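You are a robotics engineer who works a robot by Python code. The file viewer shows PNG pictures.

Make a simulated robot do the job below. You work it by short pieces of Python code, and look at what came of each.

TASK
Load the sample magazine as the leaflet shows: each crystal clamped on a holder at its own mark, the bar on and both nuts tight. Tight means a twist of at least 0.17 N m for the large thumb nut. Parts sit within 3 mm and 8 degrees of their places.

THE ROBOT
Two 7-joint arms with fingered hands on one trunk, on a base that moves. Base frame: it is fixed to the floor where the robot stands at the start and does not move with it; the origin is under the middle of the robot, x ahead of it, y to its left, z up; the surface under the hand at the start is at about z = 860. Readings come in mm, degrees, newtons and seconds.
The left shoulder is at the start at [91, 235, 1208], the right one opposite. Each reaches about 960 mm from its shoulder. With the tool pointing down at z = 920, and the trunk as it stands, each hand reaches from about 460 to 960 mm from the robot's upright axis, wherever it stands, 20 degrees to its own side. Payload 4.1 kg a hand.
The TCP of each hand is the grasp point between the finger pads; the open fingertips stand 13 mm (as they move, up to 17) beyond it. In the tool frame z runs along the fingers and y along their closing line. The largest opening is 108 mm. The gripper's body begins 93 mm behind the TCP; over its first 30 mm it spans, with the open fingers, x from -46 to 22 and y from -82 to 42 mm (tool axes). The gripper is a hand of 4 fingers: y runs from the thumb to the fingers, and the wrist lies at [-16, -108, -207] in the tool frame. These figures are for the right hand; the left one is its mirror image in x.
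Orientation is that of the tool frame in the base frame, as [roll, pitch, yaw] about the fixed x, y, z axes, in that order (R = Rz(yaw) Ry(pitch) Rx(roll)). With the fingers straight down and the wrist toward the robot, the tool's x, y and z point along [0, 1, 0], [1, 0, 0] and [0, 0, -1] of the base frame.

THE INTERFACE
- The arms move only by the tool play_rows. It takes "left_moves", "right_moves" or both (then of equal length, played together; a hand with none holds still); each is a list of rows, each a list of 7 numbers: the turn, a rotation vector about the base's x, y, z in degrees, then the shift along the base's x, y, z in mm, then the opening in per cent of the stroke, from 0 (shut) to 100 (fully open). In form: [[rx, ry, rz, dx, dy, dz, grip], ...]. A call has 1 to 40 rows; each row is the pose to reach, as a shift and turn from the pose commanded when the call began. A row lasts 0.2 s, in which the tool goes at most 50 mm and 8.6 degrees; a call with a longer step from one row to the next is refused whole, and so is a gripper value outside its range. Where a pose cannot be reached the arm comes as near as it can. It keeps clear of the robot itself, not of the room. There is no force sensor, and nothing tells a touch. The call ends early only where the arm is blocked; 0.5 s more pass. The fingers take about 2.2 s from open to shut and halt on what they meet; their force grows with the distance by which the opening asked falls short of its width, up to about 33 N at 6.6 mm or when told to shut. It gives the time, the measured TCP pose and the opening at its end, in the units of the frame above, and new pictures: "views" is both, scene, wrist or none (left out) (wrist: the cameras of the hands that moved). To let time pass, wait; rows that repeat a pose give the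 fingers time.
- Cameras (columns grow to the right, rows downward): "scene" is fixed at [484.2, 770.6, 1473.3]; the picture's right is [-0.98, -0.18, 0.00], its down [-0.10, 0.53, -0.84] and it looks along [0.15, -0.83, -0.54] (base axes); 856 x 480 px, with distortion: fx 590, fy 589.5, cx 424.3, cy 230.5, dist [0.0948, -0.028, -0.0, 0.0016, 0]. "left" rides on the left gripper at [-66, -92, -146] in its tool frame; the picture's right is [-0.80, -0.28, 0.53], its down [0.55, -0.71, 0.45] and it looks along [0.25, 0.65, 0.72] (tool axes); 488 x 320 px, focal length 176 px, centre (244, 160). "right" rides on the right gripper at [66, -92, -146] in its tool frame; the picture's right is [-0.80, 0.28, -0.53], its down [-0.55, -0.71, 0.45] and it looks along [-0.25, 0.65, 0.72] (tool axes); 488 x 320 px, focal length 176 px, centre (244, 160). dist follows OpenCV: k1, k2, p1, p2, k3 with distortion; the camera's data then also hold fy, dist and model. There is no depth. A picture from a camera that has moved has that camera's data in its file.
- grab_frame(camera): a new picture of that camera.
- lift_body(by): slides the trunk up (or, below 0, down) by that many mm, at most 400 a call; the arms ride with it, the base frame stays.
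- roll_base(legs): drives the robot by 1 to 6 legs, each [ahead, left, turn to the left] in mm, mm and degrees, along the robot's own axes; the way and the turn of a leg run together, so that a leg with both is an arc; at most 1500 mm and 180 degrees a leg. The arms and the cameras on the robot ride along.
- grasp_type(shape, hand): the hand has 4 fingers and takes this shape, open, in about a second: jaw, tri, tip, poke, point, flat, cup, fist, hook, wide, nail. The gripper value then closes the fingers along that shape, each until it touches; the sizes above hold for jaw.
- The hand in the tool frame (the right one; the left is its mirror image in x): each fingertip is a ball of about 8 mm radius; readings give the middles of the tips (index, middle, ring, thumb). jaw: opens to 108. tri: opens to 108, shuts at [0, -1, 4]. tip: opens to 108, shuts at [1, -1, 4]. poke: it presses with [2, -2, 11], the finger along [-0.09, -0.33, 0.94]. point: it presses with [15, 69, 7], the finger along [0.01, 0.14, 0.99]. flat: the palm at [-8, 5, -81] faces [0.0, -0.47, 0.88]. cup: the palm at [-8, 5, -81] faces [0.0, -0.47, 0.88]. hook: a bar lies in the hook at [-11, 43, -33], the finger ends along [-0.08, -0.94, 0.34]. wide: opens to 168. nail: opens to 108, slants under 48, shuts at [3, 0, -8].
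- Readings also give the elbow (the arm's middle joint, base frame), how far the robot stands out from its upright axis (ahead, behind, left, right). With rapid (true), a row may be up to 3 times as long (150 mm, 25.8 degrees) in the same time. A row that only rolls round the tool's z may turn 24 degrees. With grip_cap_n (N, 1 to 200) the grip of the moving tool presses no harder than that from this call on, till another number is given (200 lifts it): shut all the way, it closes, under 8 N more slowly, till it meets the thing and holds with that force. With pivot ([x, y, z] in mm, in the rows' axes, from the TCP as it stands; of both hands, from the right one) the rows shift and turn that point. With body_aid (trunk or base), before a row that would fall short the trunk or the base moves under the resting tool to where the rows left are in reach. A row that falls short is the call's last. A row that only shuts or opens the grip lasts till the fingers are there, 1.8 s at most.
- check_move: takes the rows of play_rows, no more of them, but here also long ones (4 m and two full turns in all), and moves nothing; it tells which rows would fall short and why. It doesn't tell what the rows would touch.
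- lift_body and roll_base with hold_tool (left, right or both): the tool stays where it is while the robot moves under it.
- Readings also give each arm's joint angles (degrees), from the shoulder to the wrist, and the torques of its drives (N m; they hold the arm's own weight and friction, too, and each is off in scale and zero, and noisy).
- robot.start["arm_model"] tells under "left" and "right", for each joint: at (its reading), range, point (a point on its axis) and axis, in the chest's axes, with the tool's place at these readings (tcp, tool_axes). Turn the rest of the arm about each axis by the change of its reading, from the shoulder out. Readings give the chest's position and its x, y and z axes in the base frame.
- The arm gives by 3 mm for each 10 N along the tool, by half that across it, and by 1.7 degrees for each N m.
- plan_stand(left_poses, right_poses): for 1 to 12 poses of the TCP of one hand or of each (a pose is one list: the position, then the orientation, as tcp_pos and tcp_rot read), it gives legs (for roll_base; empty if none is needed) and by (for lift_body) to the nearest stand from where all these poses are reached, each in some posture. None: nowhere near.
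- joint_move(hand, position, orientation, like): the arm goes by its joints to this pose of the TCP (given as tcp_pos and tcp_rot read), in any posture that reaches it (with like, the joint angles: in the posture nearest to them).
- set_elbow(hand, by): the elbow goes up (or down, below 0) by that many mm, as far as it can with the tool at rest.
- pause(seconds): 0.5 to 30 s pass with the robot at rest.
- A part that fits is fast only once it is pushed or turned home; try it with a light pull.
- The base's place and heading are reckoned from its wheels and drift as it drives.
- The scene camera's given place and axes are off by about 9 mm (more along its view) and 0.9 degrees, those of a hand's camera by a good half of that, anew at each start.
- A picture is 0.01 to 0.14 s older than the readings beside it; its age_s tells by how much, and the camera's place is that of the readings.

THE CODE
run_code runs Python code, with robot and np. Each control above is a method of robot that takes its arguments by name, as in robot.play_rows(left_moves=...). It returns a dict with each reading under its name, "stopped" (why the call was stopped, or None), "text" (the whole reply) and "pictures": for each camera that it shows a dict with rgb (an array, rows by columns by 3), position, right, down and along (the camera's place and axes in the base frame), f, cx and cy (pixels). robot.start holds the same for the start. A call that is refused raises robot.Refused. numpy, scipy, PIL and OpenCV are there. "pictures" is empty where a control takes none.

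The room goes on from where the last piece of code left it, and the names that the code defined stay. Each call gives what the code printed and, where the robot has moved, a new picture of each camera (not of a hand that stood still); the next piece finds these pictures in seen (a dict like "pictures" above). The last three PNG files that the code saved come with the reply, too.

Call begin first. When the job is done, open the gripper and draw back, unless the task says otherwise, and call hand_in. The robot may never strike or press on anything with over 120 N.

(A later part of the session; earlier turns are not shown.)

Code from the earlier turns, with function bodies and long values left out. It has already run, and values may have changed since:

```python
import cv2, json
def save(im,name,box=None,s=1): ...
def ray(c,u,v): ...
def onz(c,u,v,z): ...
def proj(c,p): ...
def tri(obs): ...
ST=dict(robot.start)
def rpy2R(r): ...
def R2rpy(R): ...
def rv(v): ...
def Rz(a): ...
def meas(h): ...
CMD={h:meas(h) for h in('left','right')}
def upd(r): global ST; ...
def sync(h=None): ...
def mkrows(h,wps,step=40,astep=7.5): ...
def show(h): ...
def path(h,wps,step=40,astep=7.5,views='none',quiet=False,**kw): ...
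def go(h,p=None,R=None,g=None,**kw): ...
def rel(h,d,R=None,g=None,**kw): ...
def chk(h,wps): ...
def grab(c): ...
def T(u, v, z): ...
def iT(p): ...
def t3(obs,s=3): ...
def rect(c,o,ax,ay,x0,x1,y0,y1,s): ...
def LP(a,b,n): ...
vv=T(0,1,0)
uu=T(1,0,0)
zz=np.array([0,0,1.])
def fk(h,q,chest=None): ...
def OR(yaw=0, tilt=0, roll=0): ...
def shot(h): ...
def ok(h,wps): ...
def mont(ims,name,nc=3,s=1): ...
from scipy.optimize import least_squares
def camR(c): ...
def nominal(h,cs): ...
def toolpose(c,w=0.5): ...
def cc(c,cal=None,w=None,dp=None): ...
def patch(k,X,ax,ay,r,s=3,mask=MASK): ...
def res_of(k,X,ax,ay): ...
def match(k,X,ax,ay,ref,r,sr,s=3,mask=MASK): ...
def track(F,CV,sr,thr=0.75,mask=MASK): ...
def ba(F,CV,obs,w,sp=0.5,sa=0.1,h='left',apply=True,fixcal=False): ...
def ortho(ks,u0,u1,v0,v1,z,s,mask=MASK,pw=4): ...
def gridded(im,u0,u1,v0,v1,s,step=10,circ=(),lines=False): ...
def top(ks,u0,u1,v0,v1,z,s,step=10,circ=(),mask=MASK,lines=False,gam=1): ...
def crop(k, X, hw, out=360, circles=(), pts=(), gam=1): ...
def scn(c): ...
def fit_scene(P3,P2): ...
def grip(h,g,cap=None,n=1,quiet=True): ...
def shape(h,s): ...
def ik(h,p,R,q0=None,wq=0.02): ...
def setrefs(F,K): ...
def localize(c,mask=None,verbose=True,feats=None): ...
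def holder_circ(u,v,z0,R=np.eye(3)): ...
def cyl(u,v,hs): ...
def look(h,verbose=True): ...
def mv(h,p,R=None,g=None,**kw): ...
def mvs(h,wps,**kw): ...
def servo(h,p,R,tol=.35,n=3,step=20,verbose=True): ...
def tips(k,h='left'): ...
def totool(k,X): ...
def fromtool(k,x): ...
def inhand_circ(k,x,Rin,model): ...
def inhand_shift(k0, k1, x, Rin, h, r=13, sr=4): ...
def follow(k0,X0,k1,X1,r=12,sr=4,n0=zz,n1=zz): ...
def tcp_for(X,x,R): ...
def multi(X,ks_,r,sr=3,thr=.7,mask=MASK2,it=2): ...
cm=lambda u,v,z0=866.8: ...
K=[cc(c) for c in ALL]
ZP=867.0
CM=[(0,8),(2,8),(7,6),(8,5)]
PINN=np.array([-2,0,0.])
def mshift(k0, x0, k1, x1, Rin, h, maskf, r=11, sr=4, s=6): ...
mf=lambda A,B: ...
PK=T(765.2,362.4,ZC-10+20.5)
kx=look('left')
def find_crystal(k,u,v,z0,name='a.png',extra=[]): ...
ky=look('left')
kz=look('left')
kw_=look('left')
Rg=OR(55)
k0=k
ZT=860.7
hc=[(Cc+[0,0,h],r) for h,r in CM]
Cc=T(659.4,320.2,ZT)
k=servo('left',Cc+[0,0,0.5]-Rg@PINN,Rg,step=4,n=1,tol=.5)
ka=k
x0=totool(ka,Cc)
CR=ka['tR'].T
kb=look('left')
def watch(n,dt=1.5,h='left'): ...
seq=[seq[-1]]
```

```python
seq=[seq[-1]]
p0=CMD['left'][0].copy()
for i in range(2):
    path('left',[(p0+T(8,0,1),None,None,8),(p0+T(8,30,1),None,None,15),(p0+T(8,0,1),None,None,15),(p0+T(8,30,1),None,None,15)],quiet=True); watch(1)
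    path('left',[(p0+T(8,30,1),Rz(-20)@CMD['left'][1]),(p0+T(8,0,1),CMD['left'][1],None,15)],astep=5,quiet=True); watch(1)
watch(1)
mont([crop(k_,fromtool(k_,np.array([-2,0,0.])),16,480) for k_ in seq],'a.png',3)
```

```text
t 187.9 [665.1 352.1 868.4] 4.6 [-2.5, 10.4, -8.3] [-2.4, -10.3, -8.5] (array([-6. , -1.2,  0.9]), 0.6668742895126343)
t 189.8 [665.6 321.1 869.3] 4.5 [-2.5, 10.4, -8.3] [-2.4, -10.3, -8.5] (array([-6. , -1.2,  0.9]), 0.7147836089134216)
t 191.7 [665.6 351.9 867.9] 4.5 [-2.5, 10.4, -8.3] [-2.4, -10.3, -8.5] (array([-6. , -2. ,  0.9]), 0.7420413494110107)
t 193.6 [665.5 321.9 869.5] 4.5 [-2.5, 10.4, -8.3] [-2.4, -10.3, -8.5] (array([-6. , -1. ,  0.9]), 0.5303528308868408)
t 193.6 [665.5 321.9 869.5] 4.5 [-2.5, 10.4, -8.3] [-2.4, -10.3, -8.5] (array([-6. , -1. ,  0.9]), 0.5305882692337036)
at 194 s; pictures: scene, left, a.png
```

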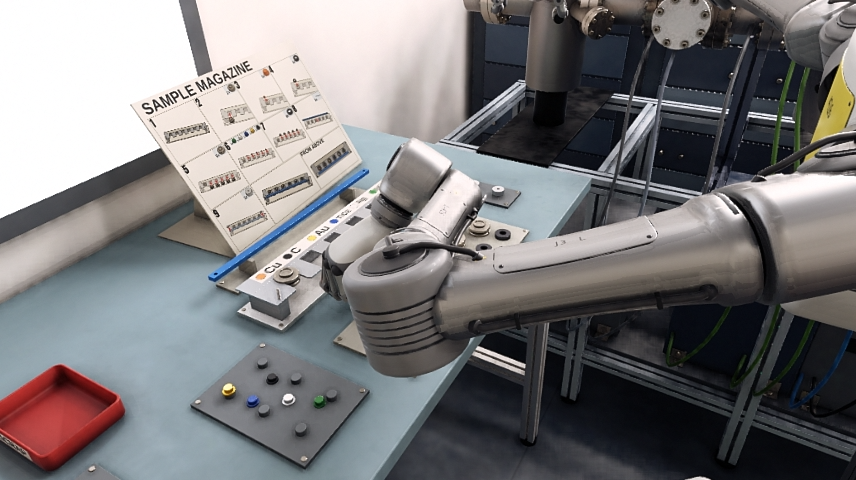

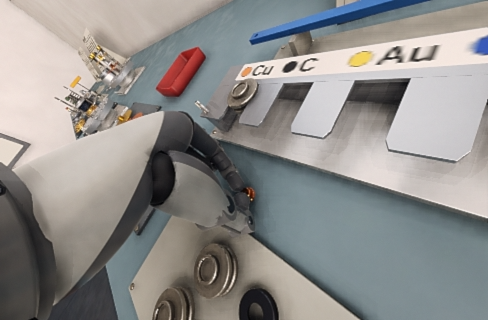

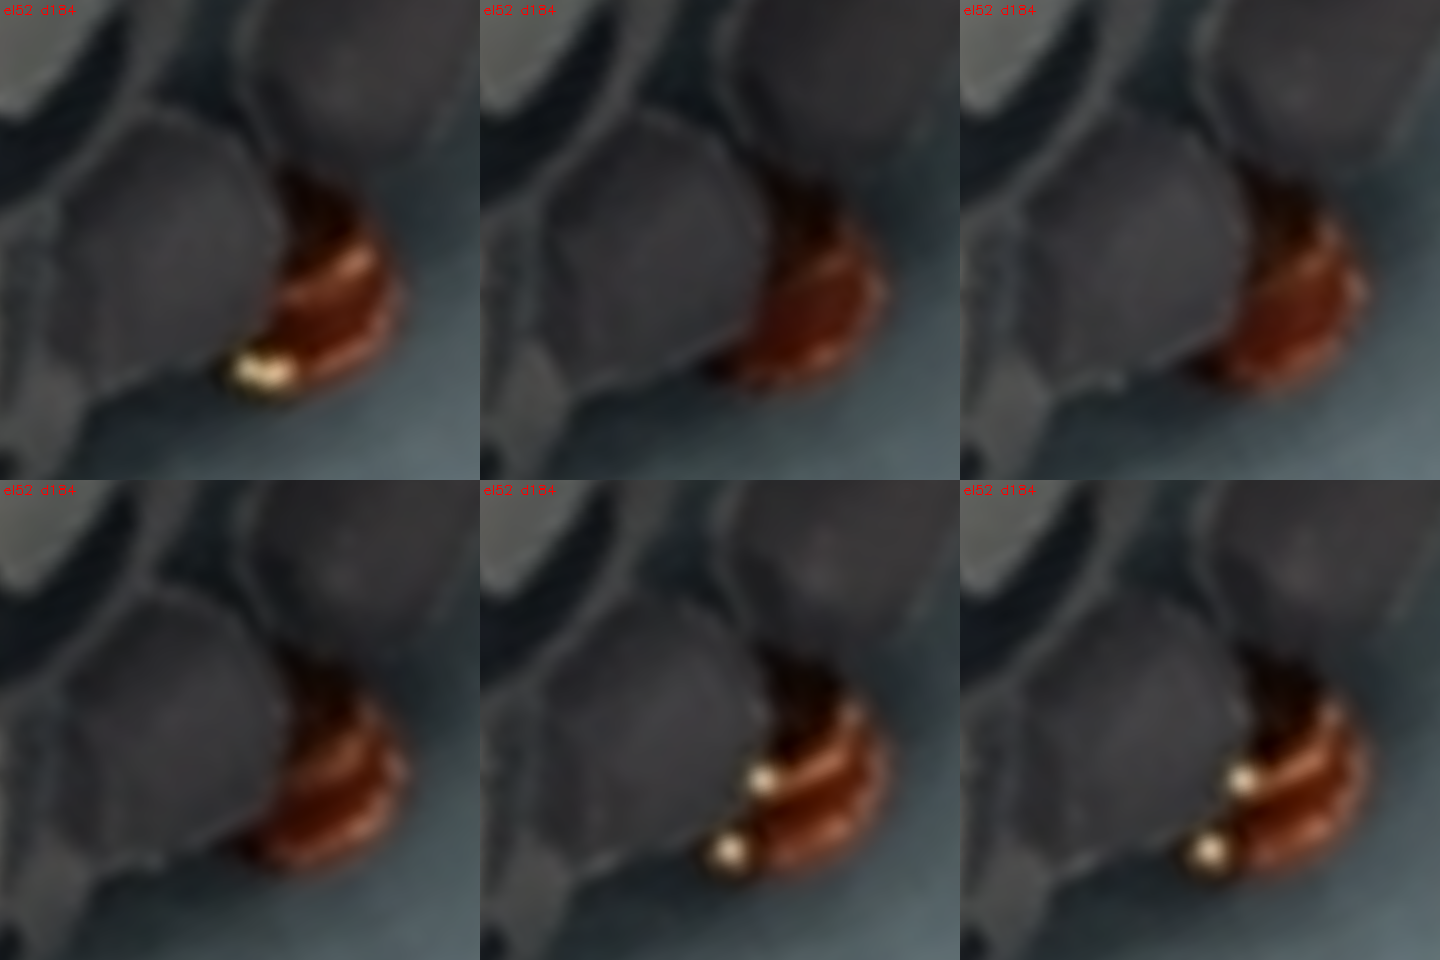

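```python
seq=[seq[-1]]
CIN=np.array([-2.5,1.5,5.5])
mvs('left',[(T(665,335,900),Rg,None,8),(T(670,350,925),OR(10),None,8)],astep=5); watch(1)
Rc=OR(0)
mvs('left',[(T(750,362,930),Rc,None,10),(tcp_for(PK+[0,0,8],CIN,Rc),Rc,None,8)],astep=4)
r=upd(robot.set_elbow(hand='left',by=-70)); print(ST['left_joint angles'],iT(ST['left_elbow']))
k=look('left'); sd=scn(grab('scene')); print(ST['left_fingertips'])
CR=Rc.T
hc=inhand_circ(k,CIN,CR,CM); bc=[(PK,8.6),(PK-[0,0,.8],11),(PK-[0,0,5.5],20)]
X=fromtool(k,CIN)
mont([crop(k,X,22,700),crop(sd,X,25,700),crop(k,X,22,700,hc+bc),crop(sd,X,25,700,hc+bc)],'a.png',2)
```

```text
t 196.8 [669.7 351.1 924.6] 3.9 [-2.5, 10.4, -8.3] [-2.4, -10.3, -8.5] (array([-6. , -4. ,  0.9]), 0.3029945492744446)
[60.4, 51.8, -60.8, 95.3, 45.9, -67.8, 59.8] [ 385.5  590.5 1118.5]
look left tcp [764.91, 364.14, 927.54] rot [-0.11, 0.39, 0.18] off [ 0.1  0.  -0.3] nf 11 dp [-0.5  0.7 -0. ] open 3.5
[[-2.8, 10.2, -6.8], [9.0, -3.8, -55.8], [26.6, -7.3, -65.3], [-1.2, -8.9, -8.6]]
at 200 s; pictures: scene, left, a.png
```

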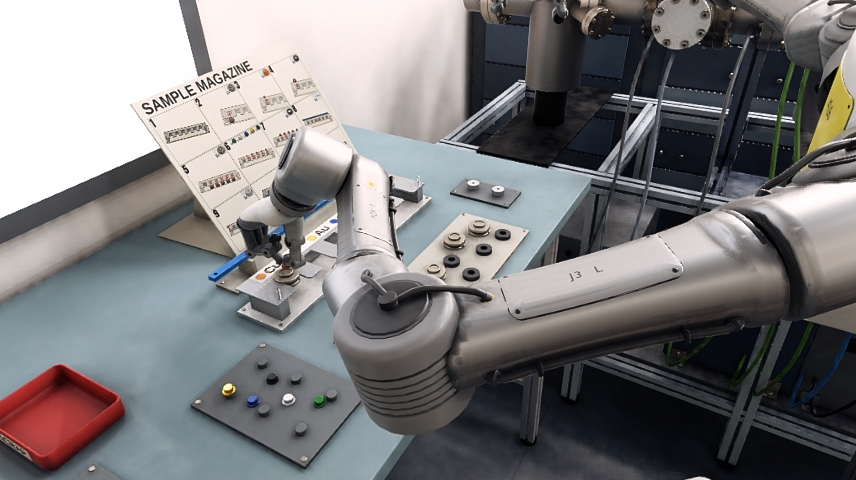

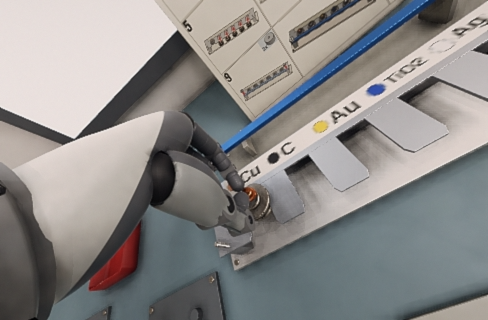

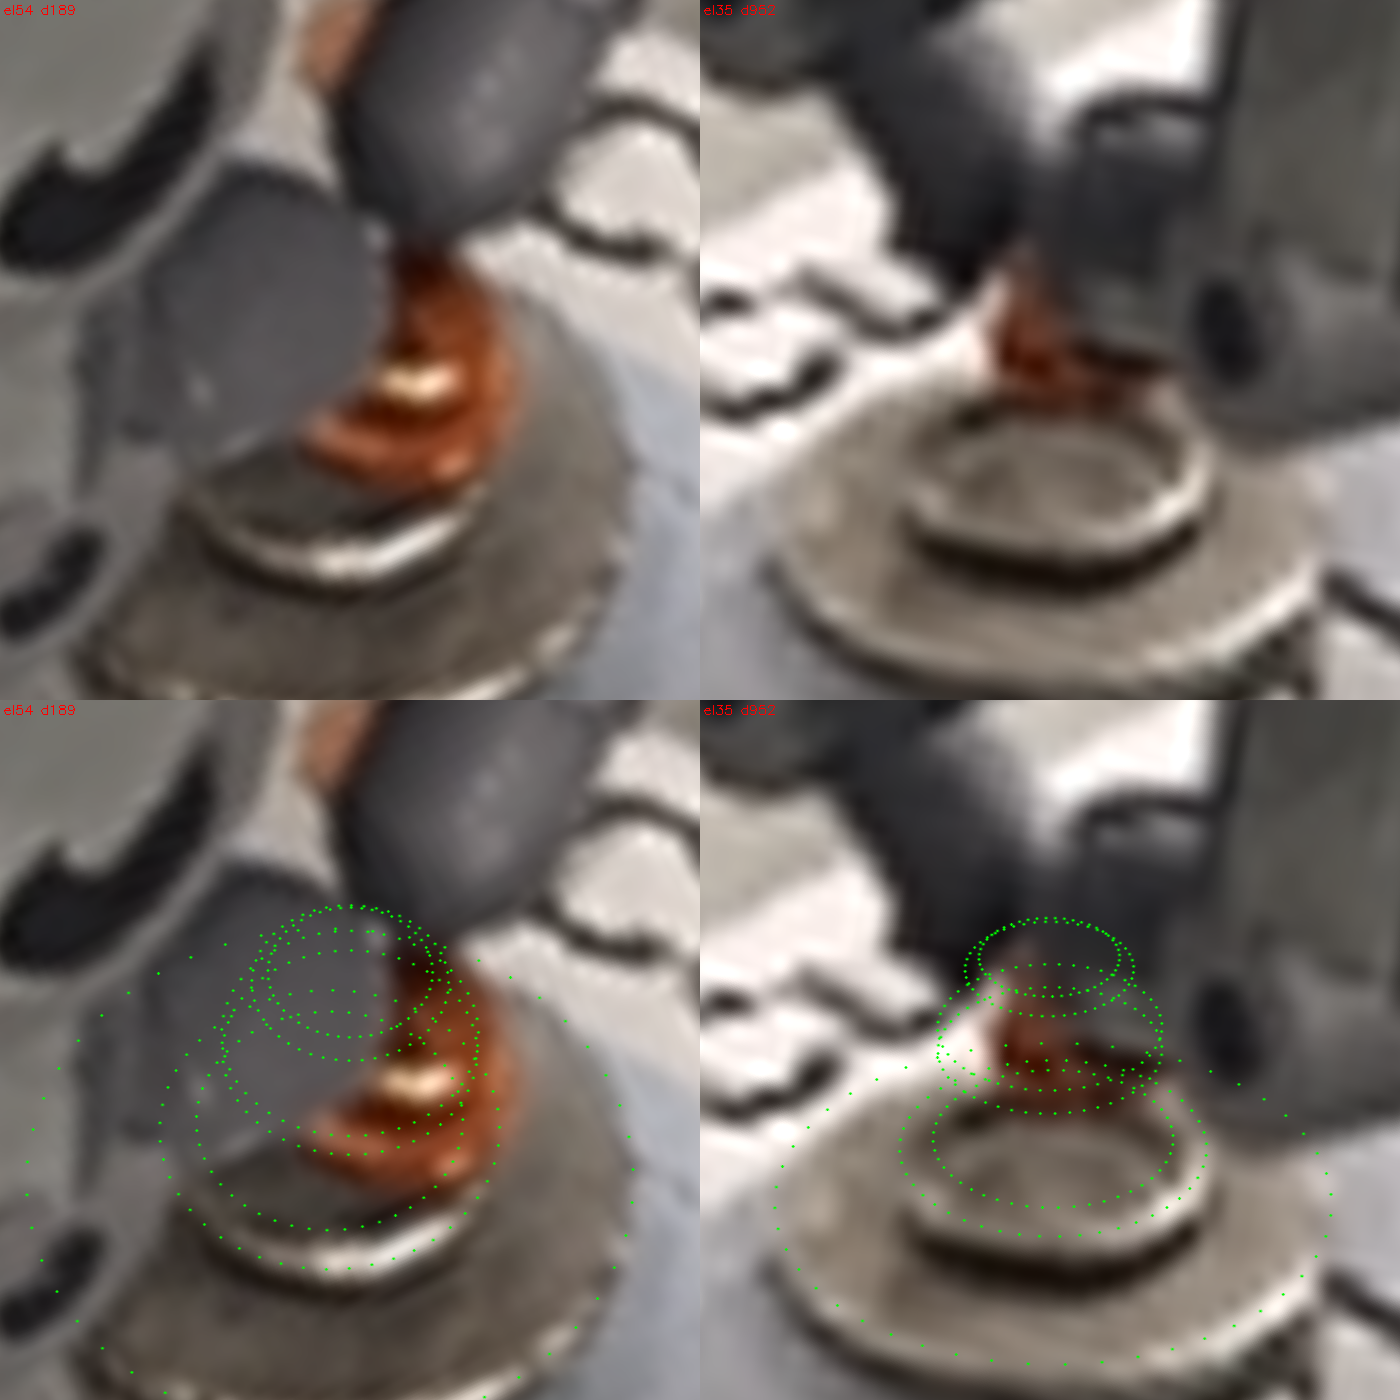

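```python
CIN=np.array([-5.7,1.5,6.5]); kprev=k
c=shot('left'); c['dp']=kprev['raw']['dp']; kn=cc(c)
mf2=lambda A,B:(np.hypot(A,B)<9.5)&(A<-1)&(np.abs(B)<7)
xn,sc_=mshift(kprev,CIN,kn,CIN,CR,1,mf2,s=4); print(xn,sc_,ST['left_opening'],ST['t'])
if sc_>.7 and np.linalg.norm(xn-CIN)<2:
    xn=xn+[-.3,0,0]
    mvs('left',[(tcp_for(PK+[0,0,2],xn,Rc),Rc,None,10),(tcp_for(PK+[0,0,-1],xn,Rc),Rc,None,3)])
    c1=shot('left')
    grip('left',16,n=1)
    k2=look('left'); k1=localize(c1)
    mv('left',T(768,375,945),Rc,step=8); k3=look('left'); sd=scn(grab('scene'))
    hc=[(PK+[0,0,h-2],r) for h,r in CM]
    mont([crop(kn,PK,20,480,bc),crop(k1,PK,20,480,bc),crop(k2,PK,20,480),crop(k3,PK,20,480),crop(k3,PK,20,480,hc),crop(sd,PK,20,480)],'a.png',3)
else:
    mont([crop(kn,PK,30,700),crop(scn(grab('scene')),PK,30,700)],'a.png',2)
```

```text
[-5.7  1.5  6.5] 0.9993690252304077 3.5 200.4
look left tcp [763.66, 368.81, 921.47] rot [0.19, -0.03, 0.18] off [0.  0.5 0.4] nf 11 dp [-0.   0.  -0.1] open 17.7
loc n 11 dp [-0.03, 0.05, -0.02, 0.03, -0.04, -0.03] res 0.02
look left tcp [767.29, 374.78, 945.52] rot [-0.29, -0.2, -0.37] off [-0.7  0.2  0.9] nf 11 dp [-0.1  0.1 -0.2] open 17.8
at 204 s; pictures: scene, left, a.png
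```

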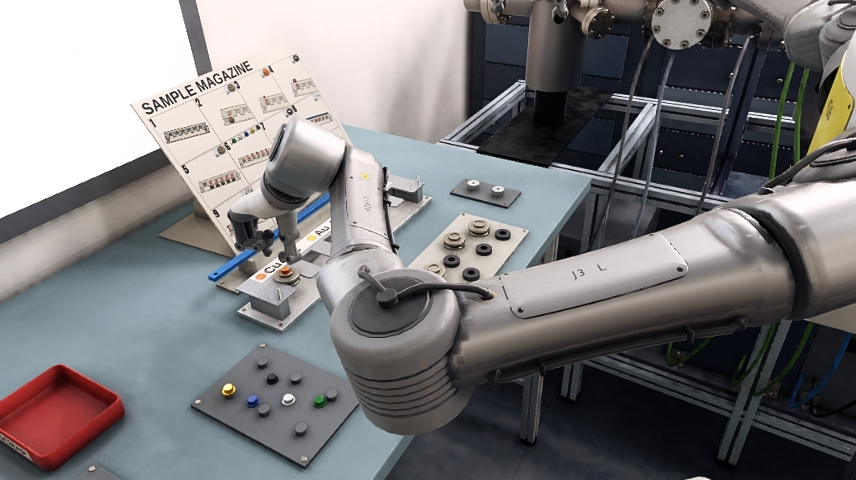

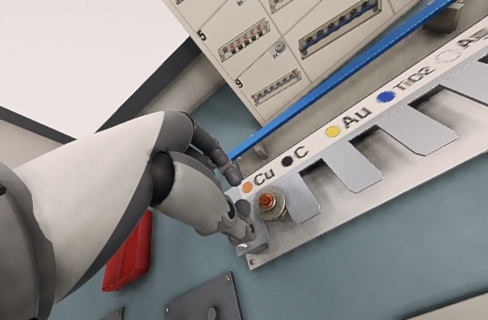

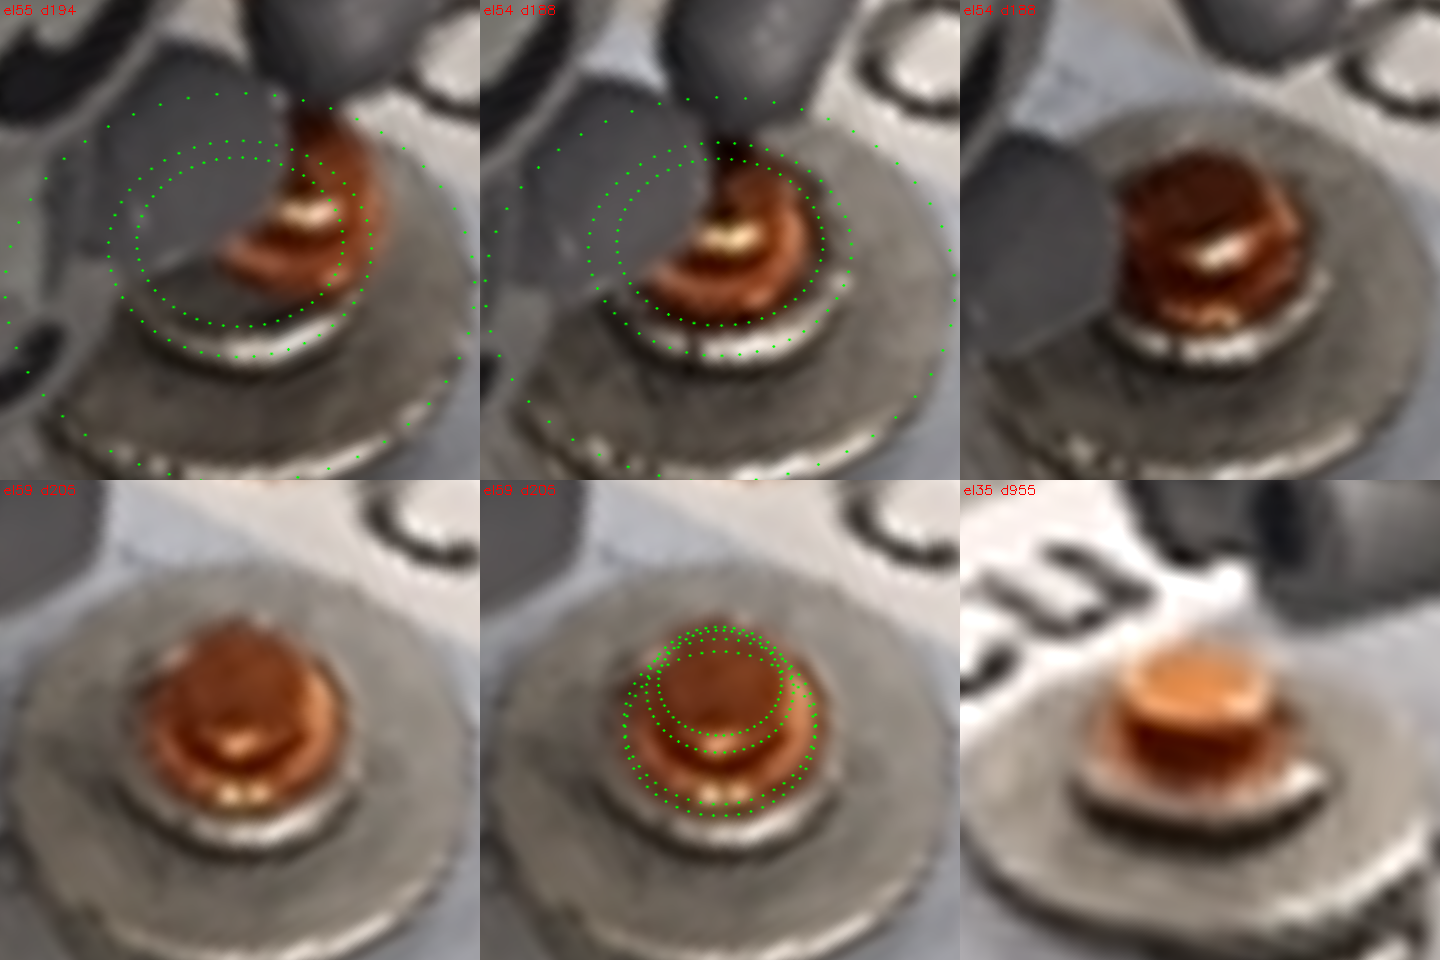

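```python
mv('left',T(620,275,940),OR()); shape('left','tri'); grip('left',38,cap=6); k1=look('left')
mv('left',T(600,262,902),OR(),step=15); k2=look('left'); print(ST['left_fingertips'])
RM=[(0,14),(7.5,14),(8,6.25)]
def circfit(k,u,v,z,r,rng=2.5,sign=0,arc=None,s=8,fixr=False):
    # fit a circle to the strongest radial edge in the plane z; returns u,v,r,rms
    th=np.radians(np.arange(0,360,5)); 
    for it in range(3):
        cam=iT(k['position']); az=np.arctan2(v-cam[1],u-cam[0])
        sel=np.ones(len(th),bool) if arc is None else np.abs((np.degrees(th-az)-arc[0]+180)%360-180)<=arc[1]
        t=th[sel]; rs=r+np.arange(-rng,rng+1e-6,1/s)
        Pp=(u+np.cos(t)[:,None]*rs)[...,None]*uu+(v+np.sin(t)[:,None]*rs)[...,None]*vv+z*zz
        uv=proj(k,Pp.reshape(-1,3)).reshape(len(t),len(rs),2).astype(np.float32)
        g=cv2.remap(k['rgb'].astype(np.float32).mean(2),uv[...,0],uv[...,1],cv2.INTER_CUBIC)
        d=np.gradient(cv2.GaussianBlur(g,(0,0),sigmaX=2,sigmaY=.5),axis=1); d=np.abs(d) if sign==0 else d*sign
        i=d.argmax(1); w=d.max(1); good=(i>0)&(i<len(rs)-1)&(w>.3*np.median(w))
        x=u+np.cos(t)*rs[i]; y=v+np.sin(t)*rs[i]
        f=lambda p:np.r_[(np.hypot(x-p[0],y-p[1])-p[2])[good],(p[2]-r)*(100 if fixr else .3)]
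        so=least_squares(f,[u,v,r],loss='cauchy',f_scale=.2); u,v=so.x[:2]; rr=so.x[2]; rng=max(1.2,rng*.6)
    return round(u,2),round(v,2),round(rr,2),round(float(np.median(np.abs(so.fun))),2)
for kx in (k1,k2,K[10],K[11],K[9]):
    print(circfit(kx,599,259.5,ZP+7.7,14,sign=1,arc=(0,95)),circfit(kx,599,259.5,ZP+.3,14,sign=1,arc=(180,80)))
rc=lambda u,v,z:[(T(u,v,z+h),r) for h,r in RM]
mont([crop(kx,T(599,259.5,ZP+4),22,600,rc(599,259.5,ZP),gam=.6) for kx in (k1,k2)],'a.png',2)
```

```text
look left tcp [622.14, 275.6, 939.31] rot [0.07, 0.05, 0.21] off [1.5 0.8 0.2] nf 11 dp [-0.  -0.1 -0.3] open 40.7
look left tcp [597.66, 261.73, 903.45] rot [0.11, 0.04, 0.25] off [-0.9  0.6  1.6] nf 7 dp [-0.2  0.7  1.1] open 41.1
[[-10.1, 28.0, 4.7], [9.0, 27.8, 4.5], [27.1, -7.7, -60.3], [2.2, -29.1, 3.5]]
(np.float64(600.3), np.float64(258.11), np.float64(14.22), 0.1) (np.float64(599.9), np.float64(257.71), np.float64(13.64), 0.1)
(np.float64(599.57), np.float64(258.08), np.float64(14.25), 0.07) (np.float64(599.51), np.float64(258.04), np.float64(14.04), 0.07)
(np.float64(599.69), np.float64(258.16), np.float64(14.4), 0.03) (np.float64(599.45), np.float64(257.96), np.float64(13.9), 0.09)
(np.float64(599.85), np.float64(258.35), np.float64(14.48), 0.05) (np.float64(600.45), np.float64(257.99), np.float64(14.68), 0.05)
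(np.float64(599.86), np.float64(258.39), np.float64(14.19), 0.06) (np.float64(599.85), np.float64(258.62), np.float64(14.24), 0.1)
at 209 s; pictures: scene, left, a.png
```

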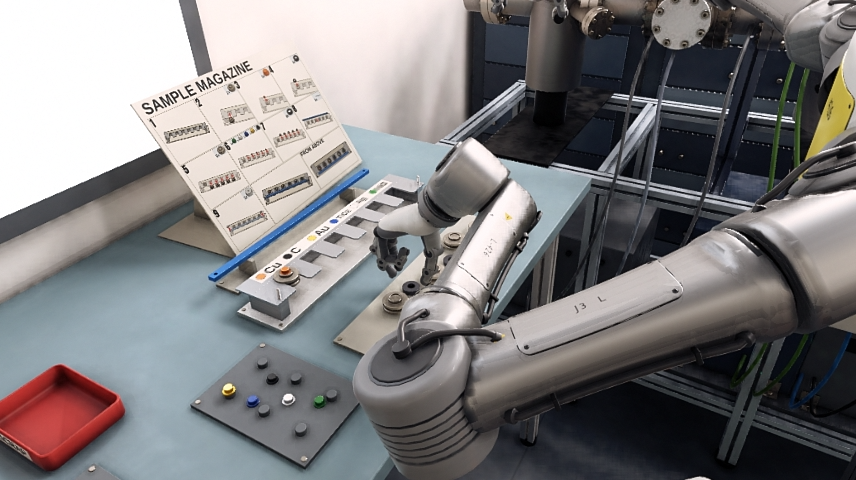

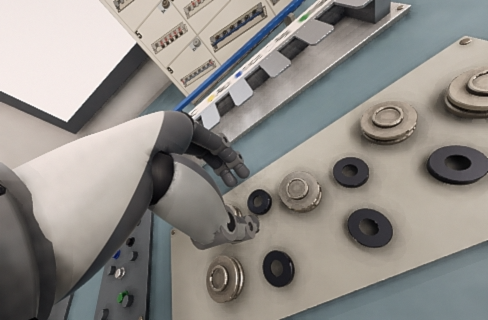

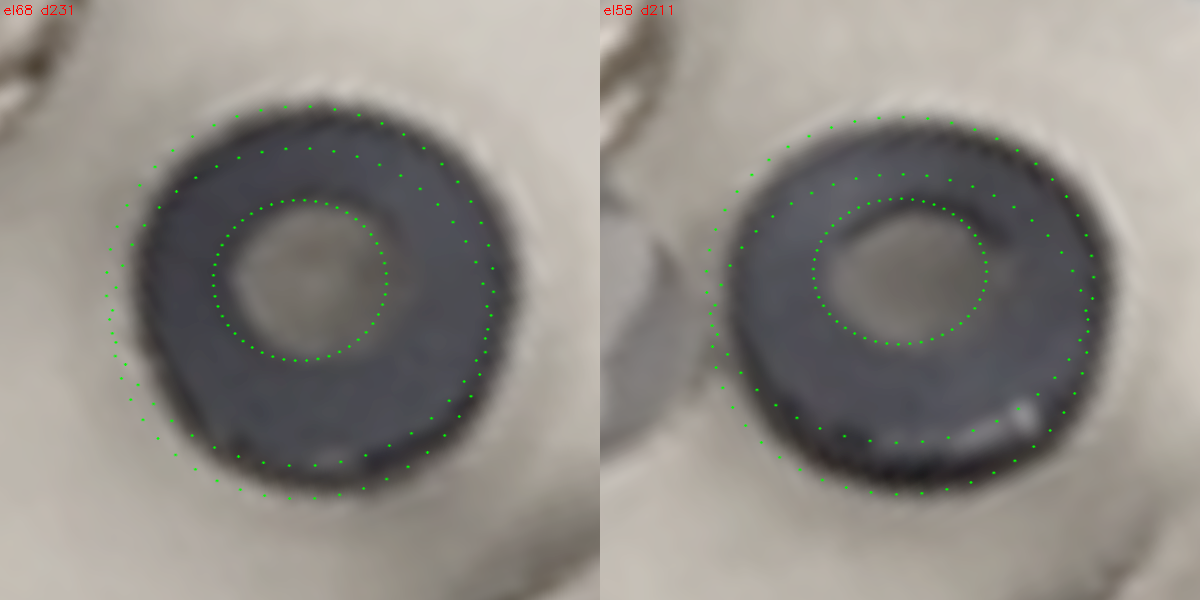

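```python
Gc=T(599.6,258.1,ZP); Rg=OR(); PINT=np.array([0.3,1.0,0])
k=servo('left',Gc+[0,0,18]-Rg@PINT,Rg,step=8,n=2,tol=.5)
k=servo('left',Gc+[0,0,13]-Rg@PINT,Rg,step=3,n=1)
ka=k; print(circfit(ka,599.6,258.1,ZP+7.7,14.2,sign=1,arc=(0,95)),circfit(ka,599.6,258.1,ZP+.3,14.2,sign=1,arc=(180,80)))
x0=totool(ka,Gc); print(x0); GRin=ka['tR'].T
grip('left',0,cap=7,n=3,quiet=False)
kb=look('left')
mfr=lambda A,B:(np.hypot(A,B)<9.5)|((np.hypot(A,B)<13.5)&(A<-6))
def ring_in(k,x): 
    X=iT(fromtool(k,x)); a=circfit(k,X[0],X[1],X[2]+8,6.4,rng=2,arc=(180,130)); b=circfit(k,X[0],X[1],X[2]+.3,14.2,arc=(215,45),fixr=True)
    return totool(k,T(a[0],a[1],X[2])).round(2).tolist(),float(a[2]),a[3],totool(k,T(b[0],b[1],X[2])).round(2).tolist(),b[3]
print(ring_in(ka,x0)); print(ring_in(kb,x0))
rel('left',[0,0,5],step=5); seq=[ka,kb]
for i in range(4):
    kc=look('left',False); seq.append(kc); print('t %.1f'%ST['t'],iT(kc['tp']),ST['left_opening'],ring_in(kc,x0)); upd(robot.pause(seconds=1))
mont([crop(k_,fromtool(k_,x0)+[0,0,4],24,480,inhand_circ(k_,x0,GRin,RM),gam=.6) for k_ in seq],'a.png',3)
```

```text
servo err [-0.06, 0.21, -0.7] ang [0.17, 0.07, -0.22] nf 5
 servo err [-0.37, -0.17, -0.32] ang [-0.15, 0.08, -0.28] nf 5
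 servo err [1.21, -0.28, -0.18] ang [-0.06, -0.41, 0.25] nf 4
(np.float64(600.36), np.float64(257.65), np.float64(14.41), 0.11) (np.float64(600.36), np.float64(257.75), np.float64(14.04), 0.04)
[ 0.6 -0.3 12.8]
grip 0 22.4 [[-10.6, 17.1, 3.9], [9.4, 18.3, 4.1], [27.0, -8.3, -66.1], [1.1, -18.4, 3.0]]
look left tcp [599.47, 257.15, 880.79] rot [0.07, -0.38, 0.31] off [-0.4 -0.   1.4] nf 4 dp [ 0.1  0.4 -0.1] open 22.4
([0.42, 0.47, 12.82], 6.2, 0.11, [0.4, 0.46, 12.82], 0.05)
([-0.01, -0.88, 12.81], 5.85, 0.14, [0.08, -0.15, 12.82], 0.07)
left t=213 pos [651.6  37.1 885.6] rpy [179.5   0.   70.3] err [-0.1  0.6  1.2] aerr [-0.2 -0.3  0. ] open 17.6 stopped None
t 213.4 [599.7 258.  885.2] 17.6 ([1.49, -1.86, 12.81], 6.11, 0.28, [-0.14, -0.68, 12.81], 0.15)
t 214.4 [599.6 258.  885.7] 15.4 ([0.73, -0.05, 12.82], 7.05, 0.17, [0.17, 0.43, 12.82], 0.2)
t 215.4 [599.6 258.  885.7] 15.4 ([0.59, -1.58, 12.81], 6.65, 0.39, [-0.36, -1.44, 12.81], 0.28)
t 216.4 [599.6 258.  885.7] 15.4 ([0.97, -1.01, 12.81], 6.6, 0.31, [0.18, 0.41, 12.82], 0.17)
at 217 s; pictures: scene, left, a.png
```

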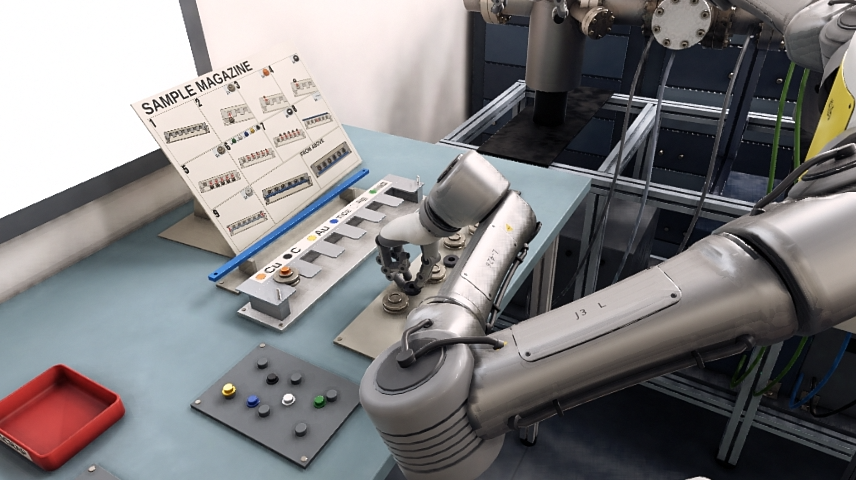

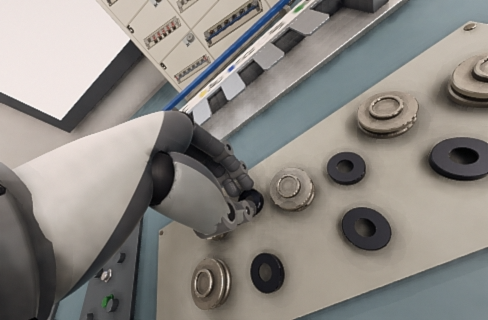

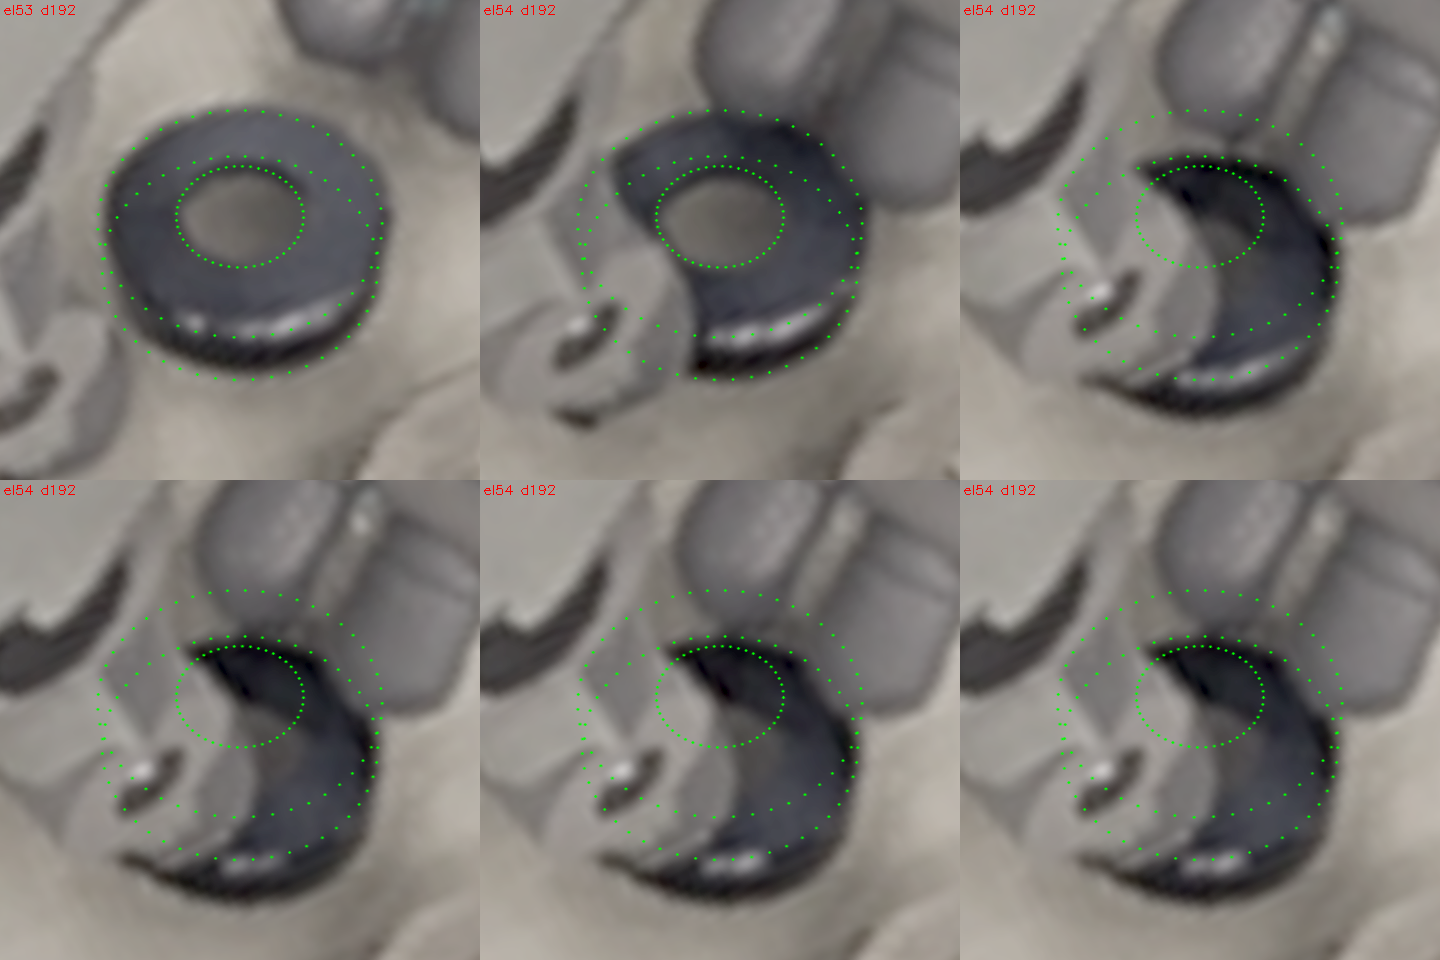

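```python
grip('left',36); mv('left',T(600,262,915),OR(),step=10); shape('left','nail'); grip('left',34,cap=4)
mv('left',T(600,260,893),OR(),step=10); k2=look('left')
def ring_at(k,u,v,z=ZP):
    a=circfit(k,u,v,z+7.5,14.2,sign=1,arc=(0,90),fixr=True); b=circfit(k,a[0],a[1],z+.3,14.2,sign=1,arc=(200,55),fixr=True)
    print('ring',[float(x) for x in a],[float(x) for x in b]); return T((a[0]+b[0])/2,(a[1]+b[1])/2,z)
Gc=ring_at(k2,599.6,258.1); PINR=np.array([-.9,-.3,0])
k=servo('left',Gc+[0,0,12]-Rg@PINR,Rg,step=8,n=2,tol=.5); Gc=ring_at(k,*iT(Gc)[:2])
k=servo('left',Gc+[0,0,4.5]-Rg@PINR,Rg,step=4,n=3,tol=.45)
ka=k; Gc=ring_at(k,*iT(Gc)[:2]); x0=totool(ka,Gc); print(x0); GRin=ka['tR'].T
grip('left',0,cap=4,n=4,quiet=False)
kb=look('left')
rel('left',[0,0,5],step=5); seq=[ka,kb]
for i in range(4):
    kc=look('left',False); seq.append(kc); print('t %.1f'%ST['t'],iT(kc['tp']),ST['left_opening'],ST['left_fingertips'][0],ST['left_fingertips'][3]); upd(robot.pause(seconds=1))
mont([crop(k_,fromtool(k_,x0)+[0,0,4],24,480,inhand_circ(k_,x0,GRin,RM),gam=.6) for k_ in seq],'a.png',3)
```

```text
look left tcp [600.12, 259.74, 892.76] rot [-0.1, 0.22, 0.29] off [-0.2  0.5  1.1] nf 5 dp [ 0.2  0.2 -0.5] open 37.5
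ring [598.72, 257.51, 14.2, 0.08] [598.63, 257.49, 14.2, 0.06]
 servo err [-0.16, 0.04, -0.77] ang [0.21, -0.14, -0.21] nf 4
 servo err [0.25, -0.45, 0.11] ang [0.13, -0.25, -0.25] nf 4
ring [597.82, 257.49, 14.2, 0.06] [597.88, 257.48, 14.2, 0.05]
 servo err [-0.61, -1.04, 0.93] ang [-0.32, 0.28, 0.31] nf 4
 servo err [0.32, 0.44, -0.62] ang [0.27, -0.13, -0.2] nf 4
 servo err [-0.3, 0.01, -0.09] ang [-0.21, 0.36, 0.26] nf 4
ring [598.18, 257.35, 14.2, 0.08] [598.17, 257.4, 14.2, 0.06]
[-1.   0.3  4.4]
grip 0 19.3 [[-2.0, 17.9, -7.0], [9.9, -3.1, -59.1], [27.4, -6.9, -67.0], [-0.2, -19.5, -9.1]]
look left tcp [597.93, 258.58, 872.32] rot [-0.36, 0.2, 0.29] off [-0.6 -0.3  1.6] nf 4 dp [ 0.  -0.2 -0.7] open 19.3
left t=229 pos [650.1  38.4 876.4] rpy [-179.9    0.4   70.3] err [-0.9 -0.2  0.7] aerr [-0.2 -0.   0.2] open 19.3 stopped None
t 229.0 [598.1 258.8 875.9] 19.3 [-2.0, 17.9, -7.0] [-1.9, -18.0, -8.7]
t 230.0 [598.2 258.5 876.3] 19.3 [-2.0, 17.9, -7.0] [-1.9, -18.0, -8.7]
t 231.0 [598.2 258.5 876.3] 19.4 [-2.0, 17.9, -7.0] [-1.0, -19.4, -8.3]
t 232.0 [598.2 258.5 876.3] 18.7 [-2.0, 17.9, -7.0] [-0.5, -17.4, -7.8]
at 233 s; pictures: scene, left, a.png
```

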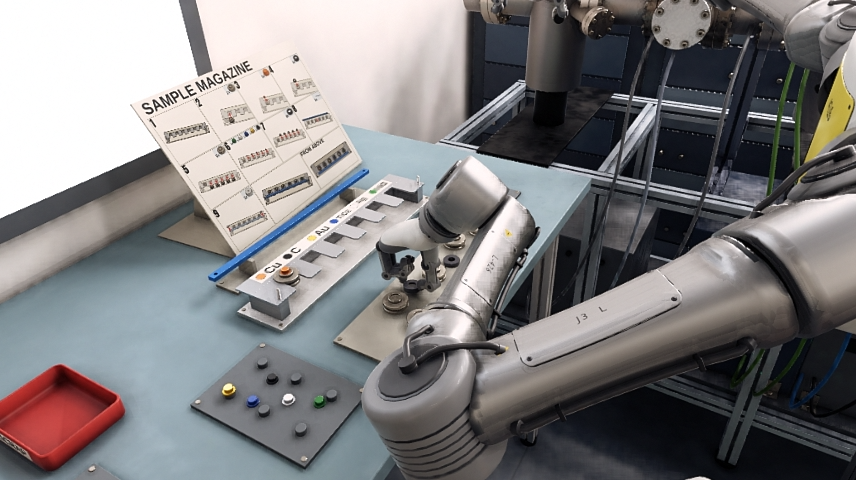

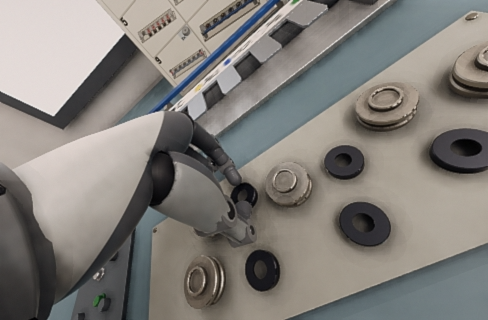

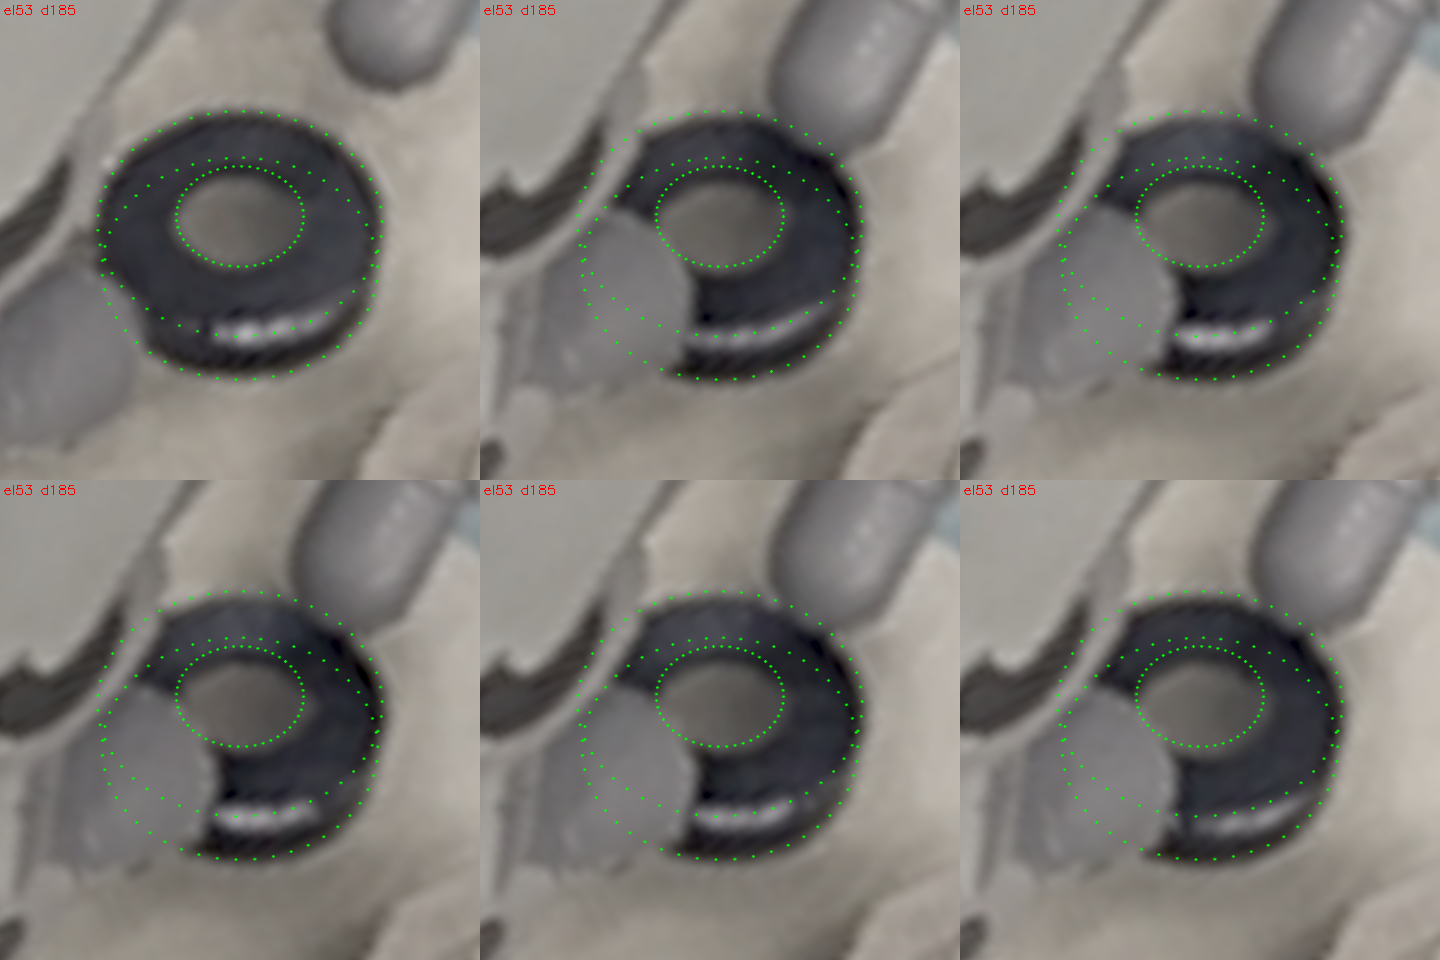

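```python
def silfit(k,X,parts,rng=2.5,s=8):
    # parts: (h, r, a0, a1, sign); upright part with base centre X; fits u,v at the given z
    u,v,z=iT(X); cam=iT(k['position']); g0=k['rgb'].astype(np.float32).mean(2)
    for it in range(3):
        az=np.arctan2(v-cam[1],u-cam[0]); E=[]
        for h,r,a0,a1,sg in parts:
            t=az+np.radians(np.arange(a0,a1+.1,4)); rs=r+np.arange(-rng,rng+1e-6,1/s)
            Pp=(u+np.cos(t)[:,None]*rs)[...,None]*uu+(v+np.sin(t)[:,None]*rs)[...,None]*vv+(z+h)*zz
            uv=proj(k,Pp.reshape(-1,3)).reshape(len(t),len(rs),2).astype(np.float32)
            g=np.log(20+np.clip(cv2.remap(g0,uv[...,0],uv[...,1],cv2.INTER_CUBIC),0,255))**2
            d=np.gradient(cv2.GaussianBlur(g,(0,0),sigmaX=2,sigmaY=.5),axis=1); d=np.abs(d) if sg==0 else d*sg
            i=d.argmax(1); good=(i>0)&(i<len(rs)-1)
            E+=list(np.c_[u+np.cos(t)*rs[i],v+np.sin(t)*rs[i],np.full(len(t),r)][good])
        E=np.array(E); so=least_squares(lambda p:np.hypot(E[:,0]-p[0],E[:,1]-p[1])-E[:,2],[u,v],loss='cauchy',f_scale=.25); u,v=so.x; rng=max(1.2,rng*.6)
    return T(u,v,z),float(np.median(np.abs(so.fun)))
RM=[(0,14),(6.5,14),(7,6.25)]
RP=[(6.5,14,-10,30,1),(6.5,14,-90,-60,1),(.3,14,-175,-95,1),(5.8,6.25,-30,40,-1)]
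for k_ in seq: 
    X,e=silfit(k_,fromtool(k_,np.array([-1,0,4.4 if k_ is ka else 5.3])),RP); print(totool(k_,X).round(2),e)
GIN=np.array([-1.2,0,5.8]); Rc=OR()
mvs('left',[(T(605,265,900),Rc,None,10),(T(660,300,935),Rc,None,20),(T(750,355,937),Rc,None,20),(tcp_for(PK+[0,0,9],GIN,Rc),Rc,None,8)])
k1=look('left'); s1=scn(grab('scene')); X,e=silfit(k1,fromtool(k1,GIN),RP); x1=totool(k1,X); print(x1.round(2),e,ST['left_opening'])
ims=[crop(k1,X,24,480,inhand_circ(k1,x1,Rc.T,RM),gam=.7),crop(s1,X,24,480,inhand_circ(k1,x1,Rc.T,RM),gam=.7)]
if e<.3 and np.linalg.norm(x1-GIN)<2.5:
    mv('left',tcp_for(PK+[0,0,4],x1,Rc),Rc,step=5)
    k2=look('left'); X,e=silfit(k2,fromtool(k2,x1),RP); x2=totool(k2,X); print(x2.round(2),e,iT(X-PK))
    mv('left',tcp_for(PK+[0,0,-1.5],x2,Rc),Rc,step=3)
    k3=look('left'); X,e=silfit(k3,fromtool(k3,x2),RP); print(totool(k3,X).round(2),e,iT(X-PK)); s3=scn(grab('scene'))
    ims+=[crop(k2,PK,24,480,gam=.7),crop(k3,PK,24,480,gam=.7),crop(s3,PK,24,480,gam=.7)]
mont(ims,'a.png',3)
```

```text
[-0.8  0.7  4.4] 0.17174863229701653
[-1.1  0.8  5.3] 0.1073337607382241
[-1.1  0.8  5.3] 0.12460757946411105
[-1.2  0.8  5.3] 0.15229914100435504
[-1.   0.8  5.3] 0.16441934502911248
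[-1.1  0.7  5.3] 0.20066025714156543
look left tcp [765.14, 364.63, 930.2] rot [-0.09, -0.06, -0.27] off [-0.4  0.7  0.6] nf 11 dp [ 0.7 -0.   0.6] open 18.7
[-0.9  1.4  5.8] 0.25650103127744694 18.7
look left tcp [764.29, 362.83, 925.08] rot [-0.03, -0.16, -0.23] off [0.1 0.2 0.6] nf 11 dp [ 0.5 -0.2 -0.3] open 18.7
[-0.7  1.1  5.8] 0.33964574831369987 [ 0.2 -0.3  4. ]
look left tcp [763.41, 363.39, 920.48] rot [-0.01, -0.1, 0.26] off [-0.6  0.5  1.5] nf 11 dp [ 0.4 -0.5 -0.2] open 18.4
[-1.3  1.   5.8] 0.18630968629963007 [-0.8 -0.3 -0.6]
at 238 s; pictures: scene, left, a.png
```

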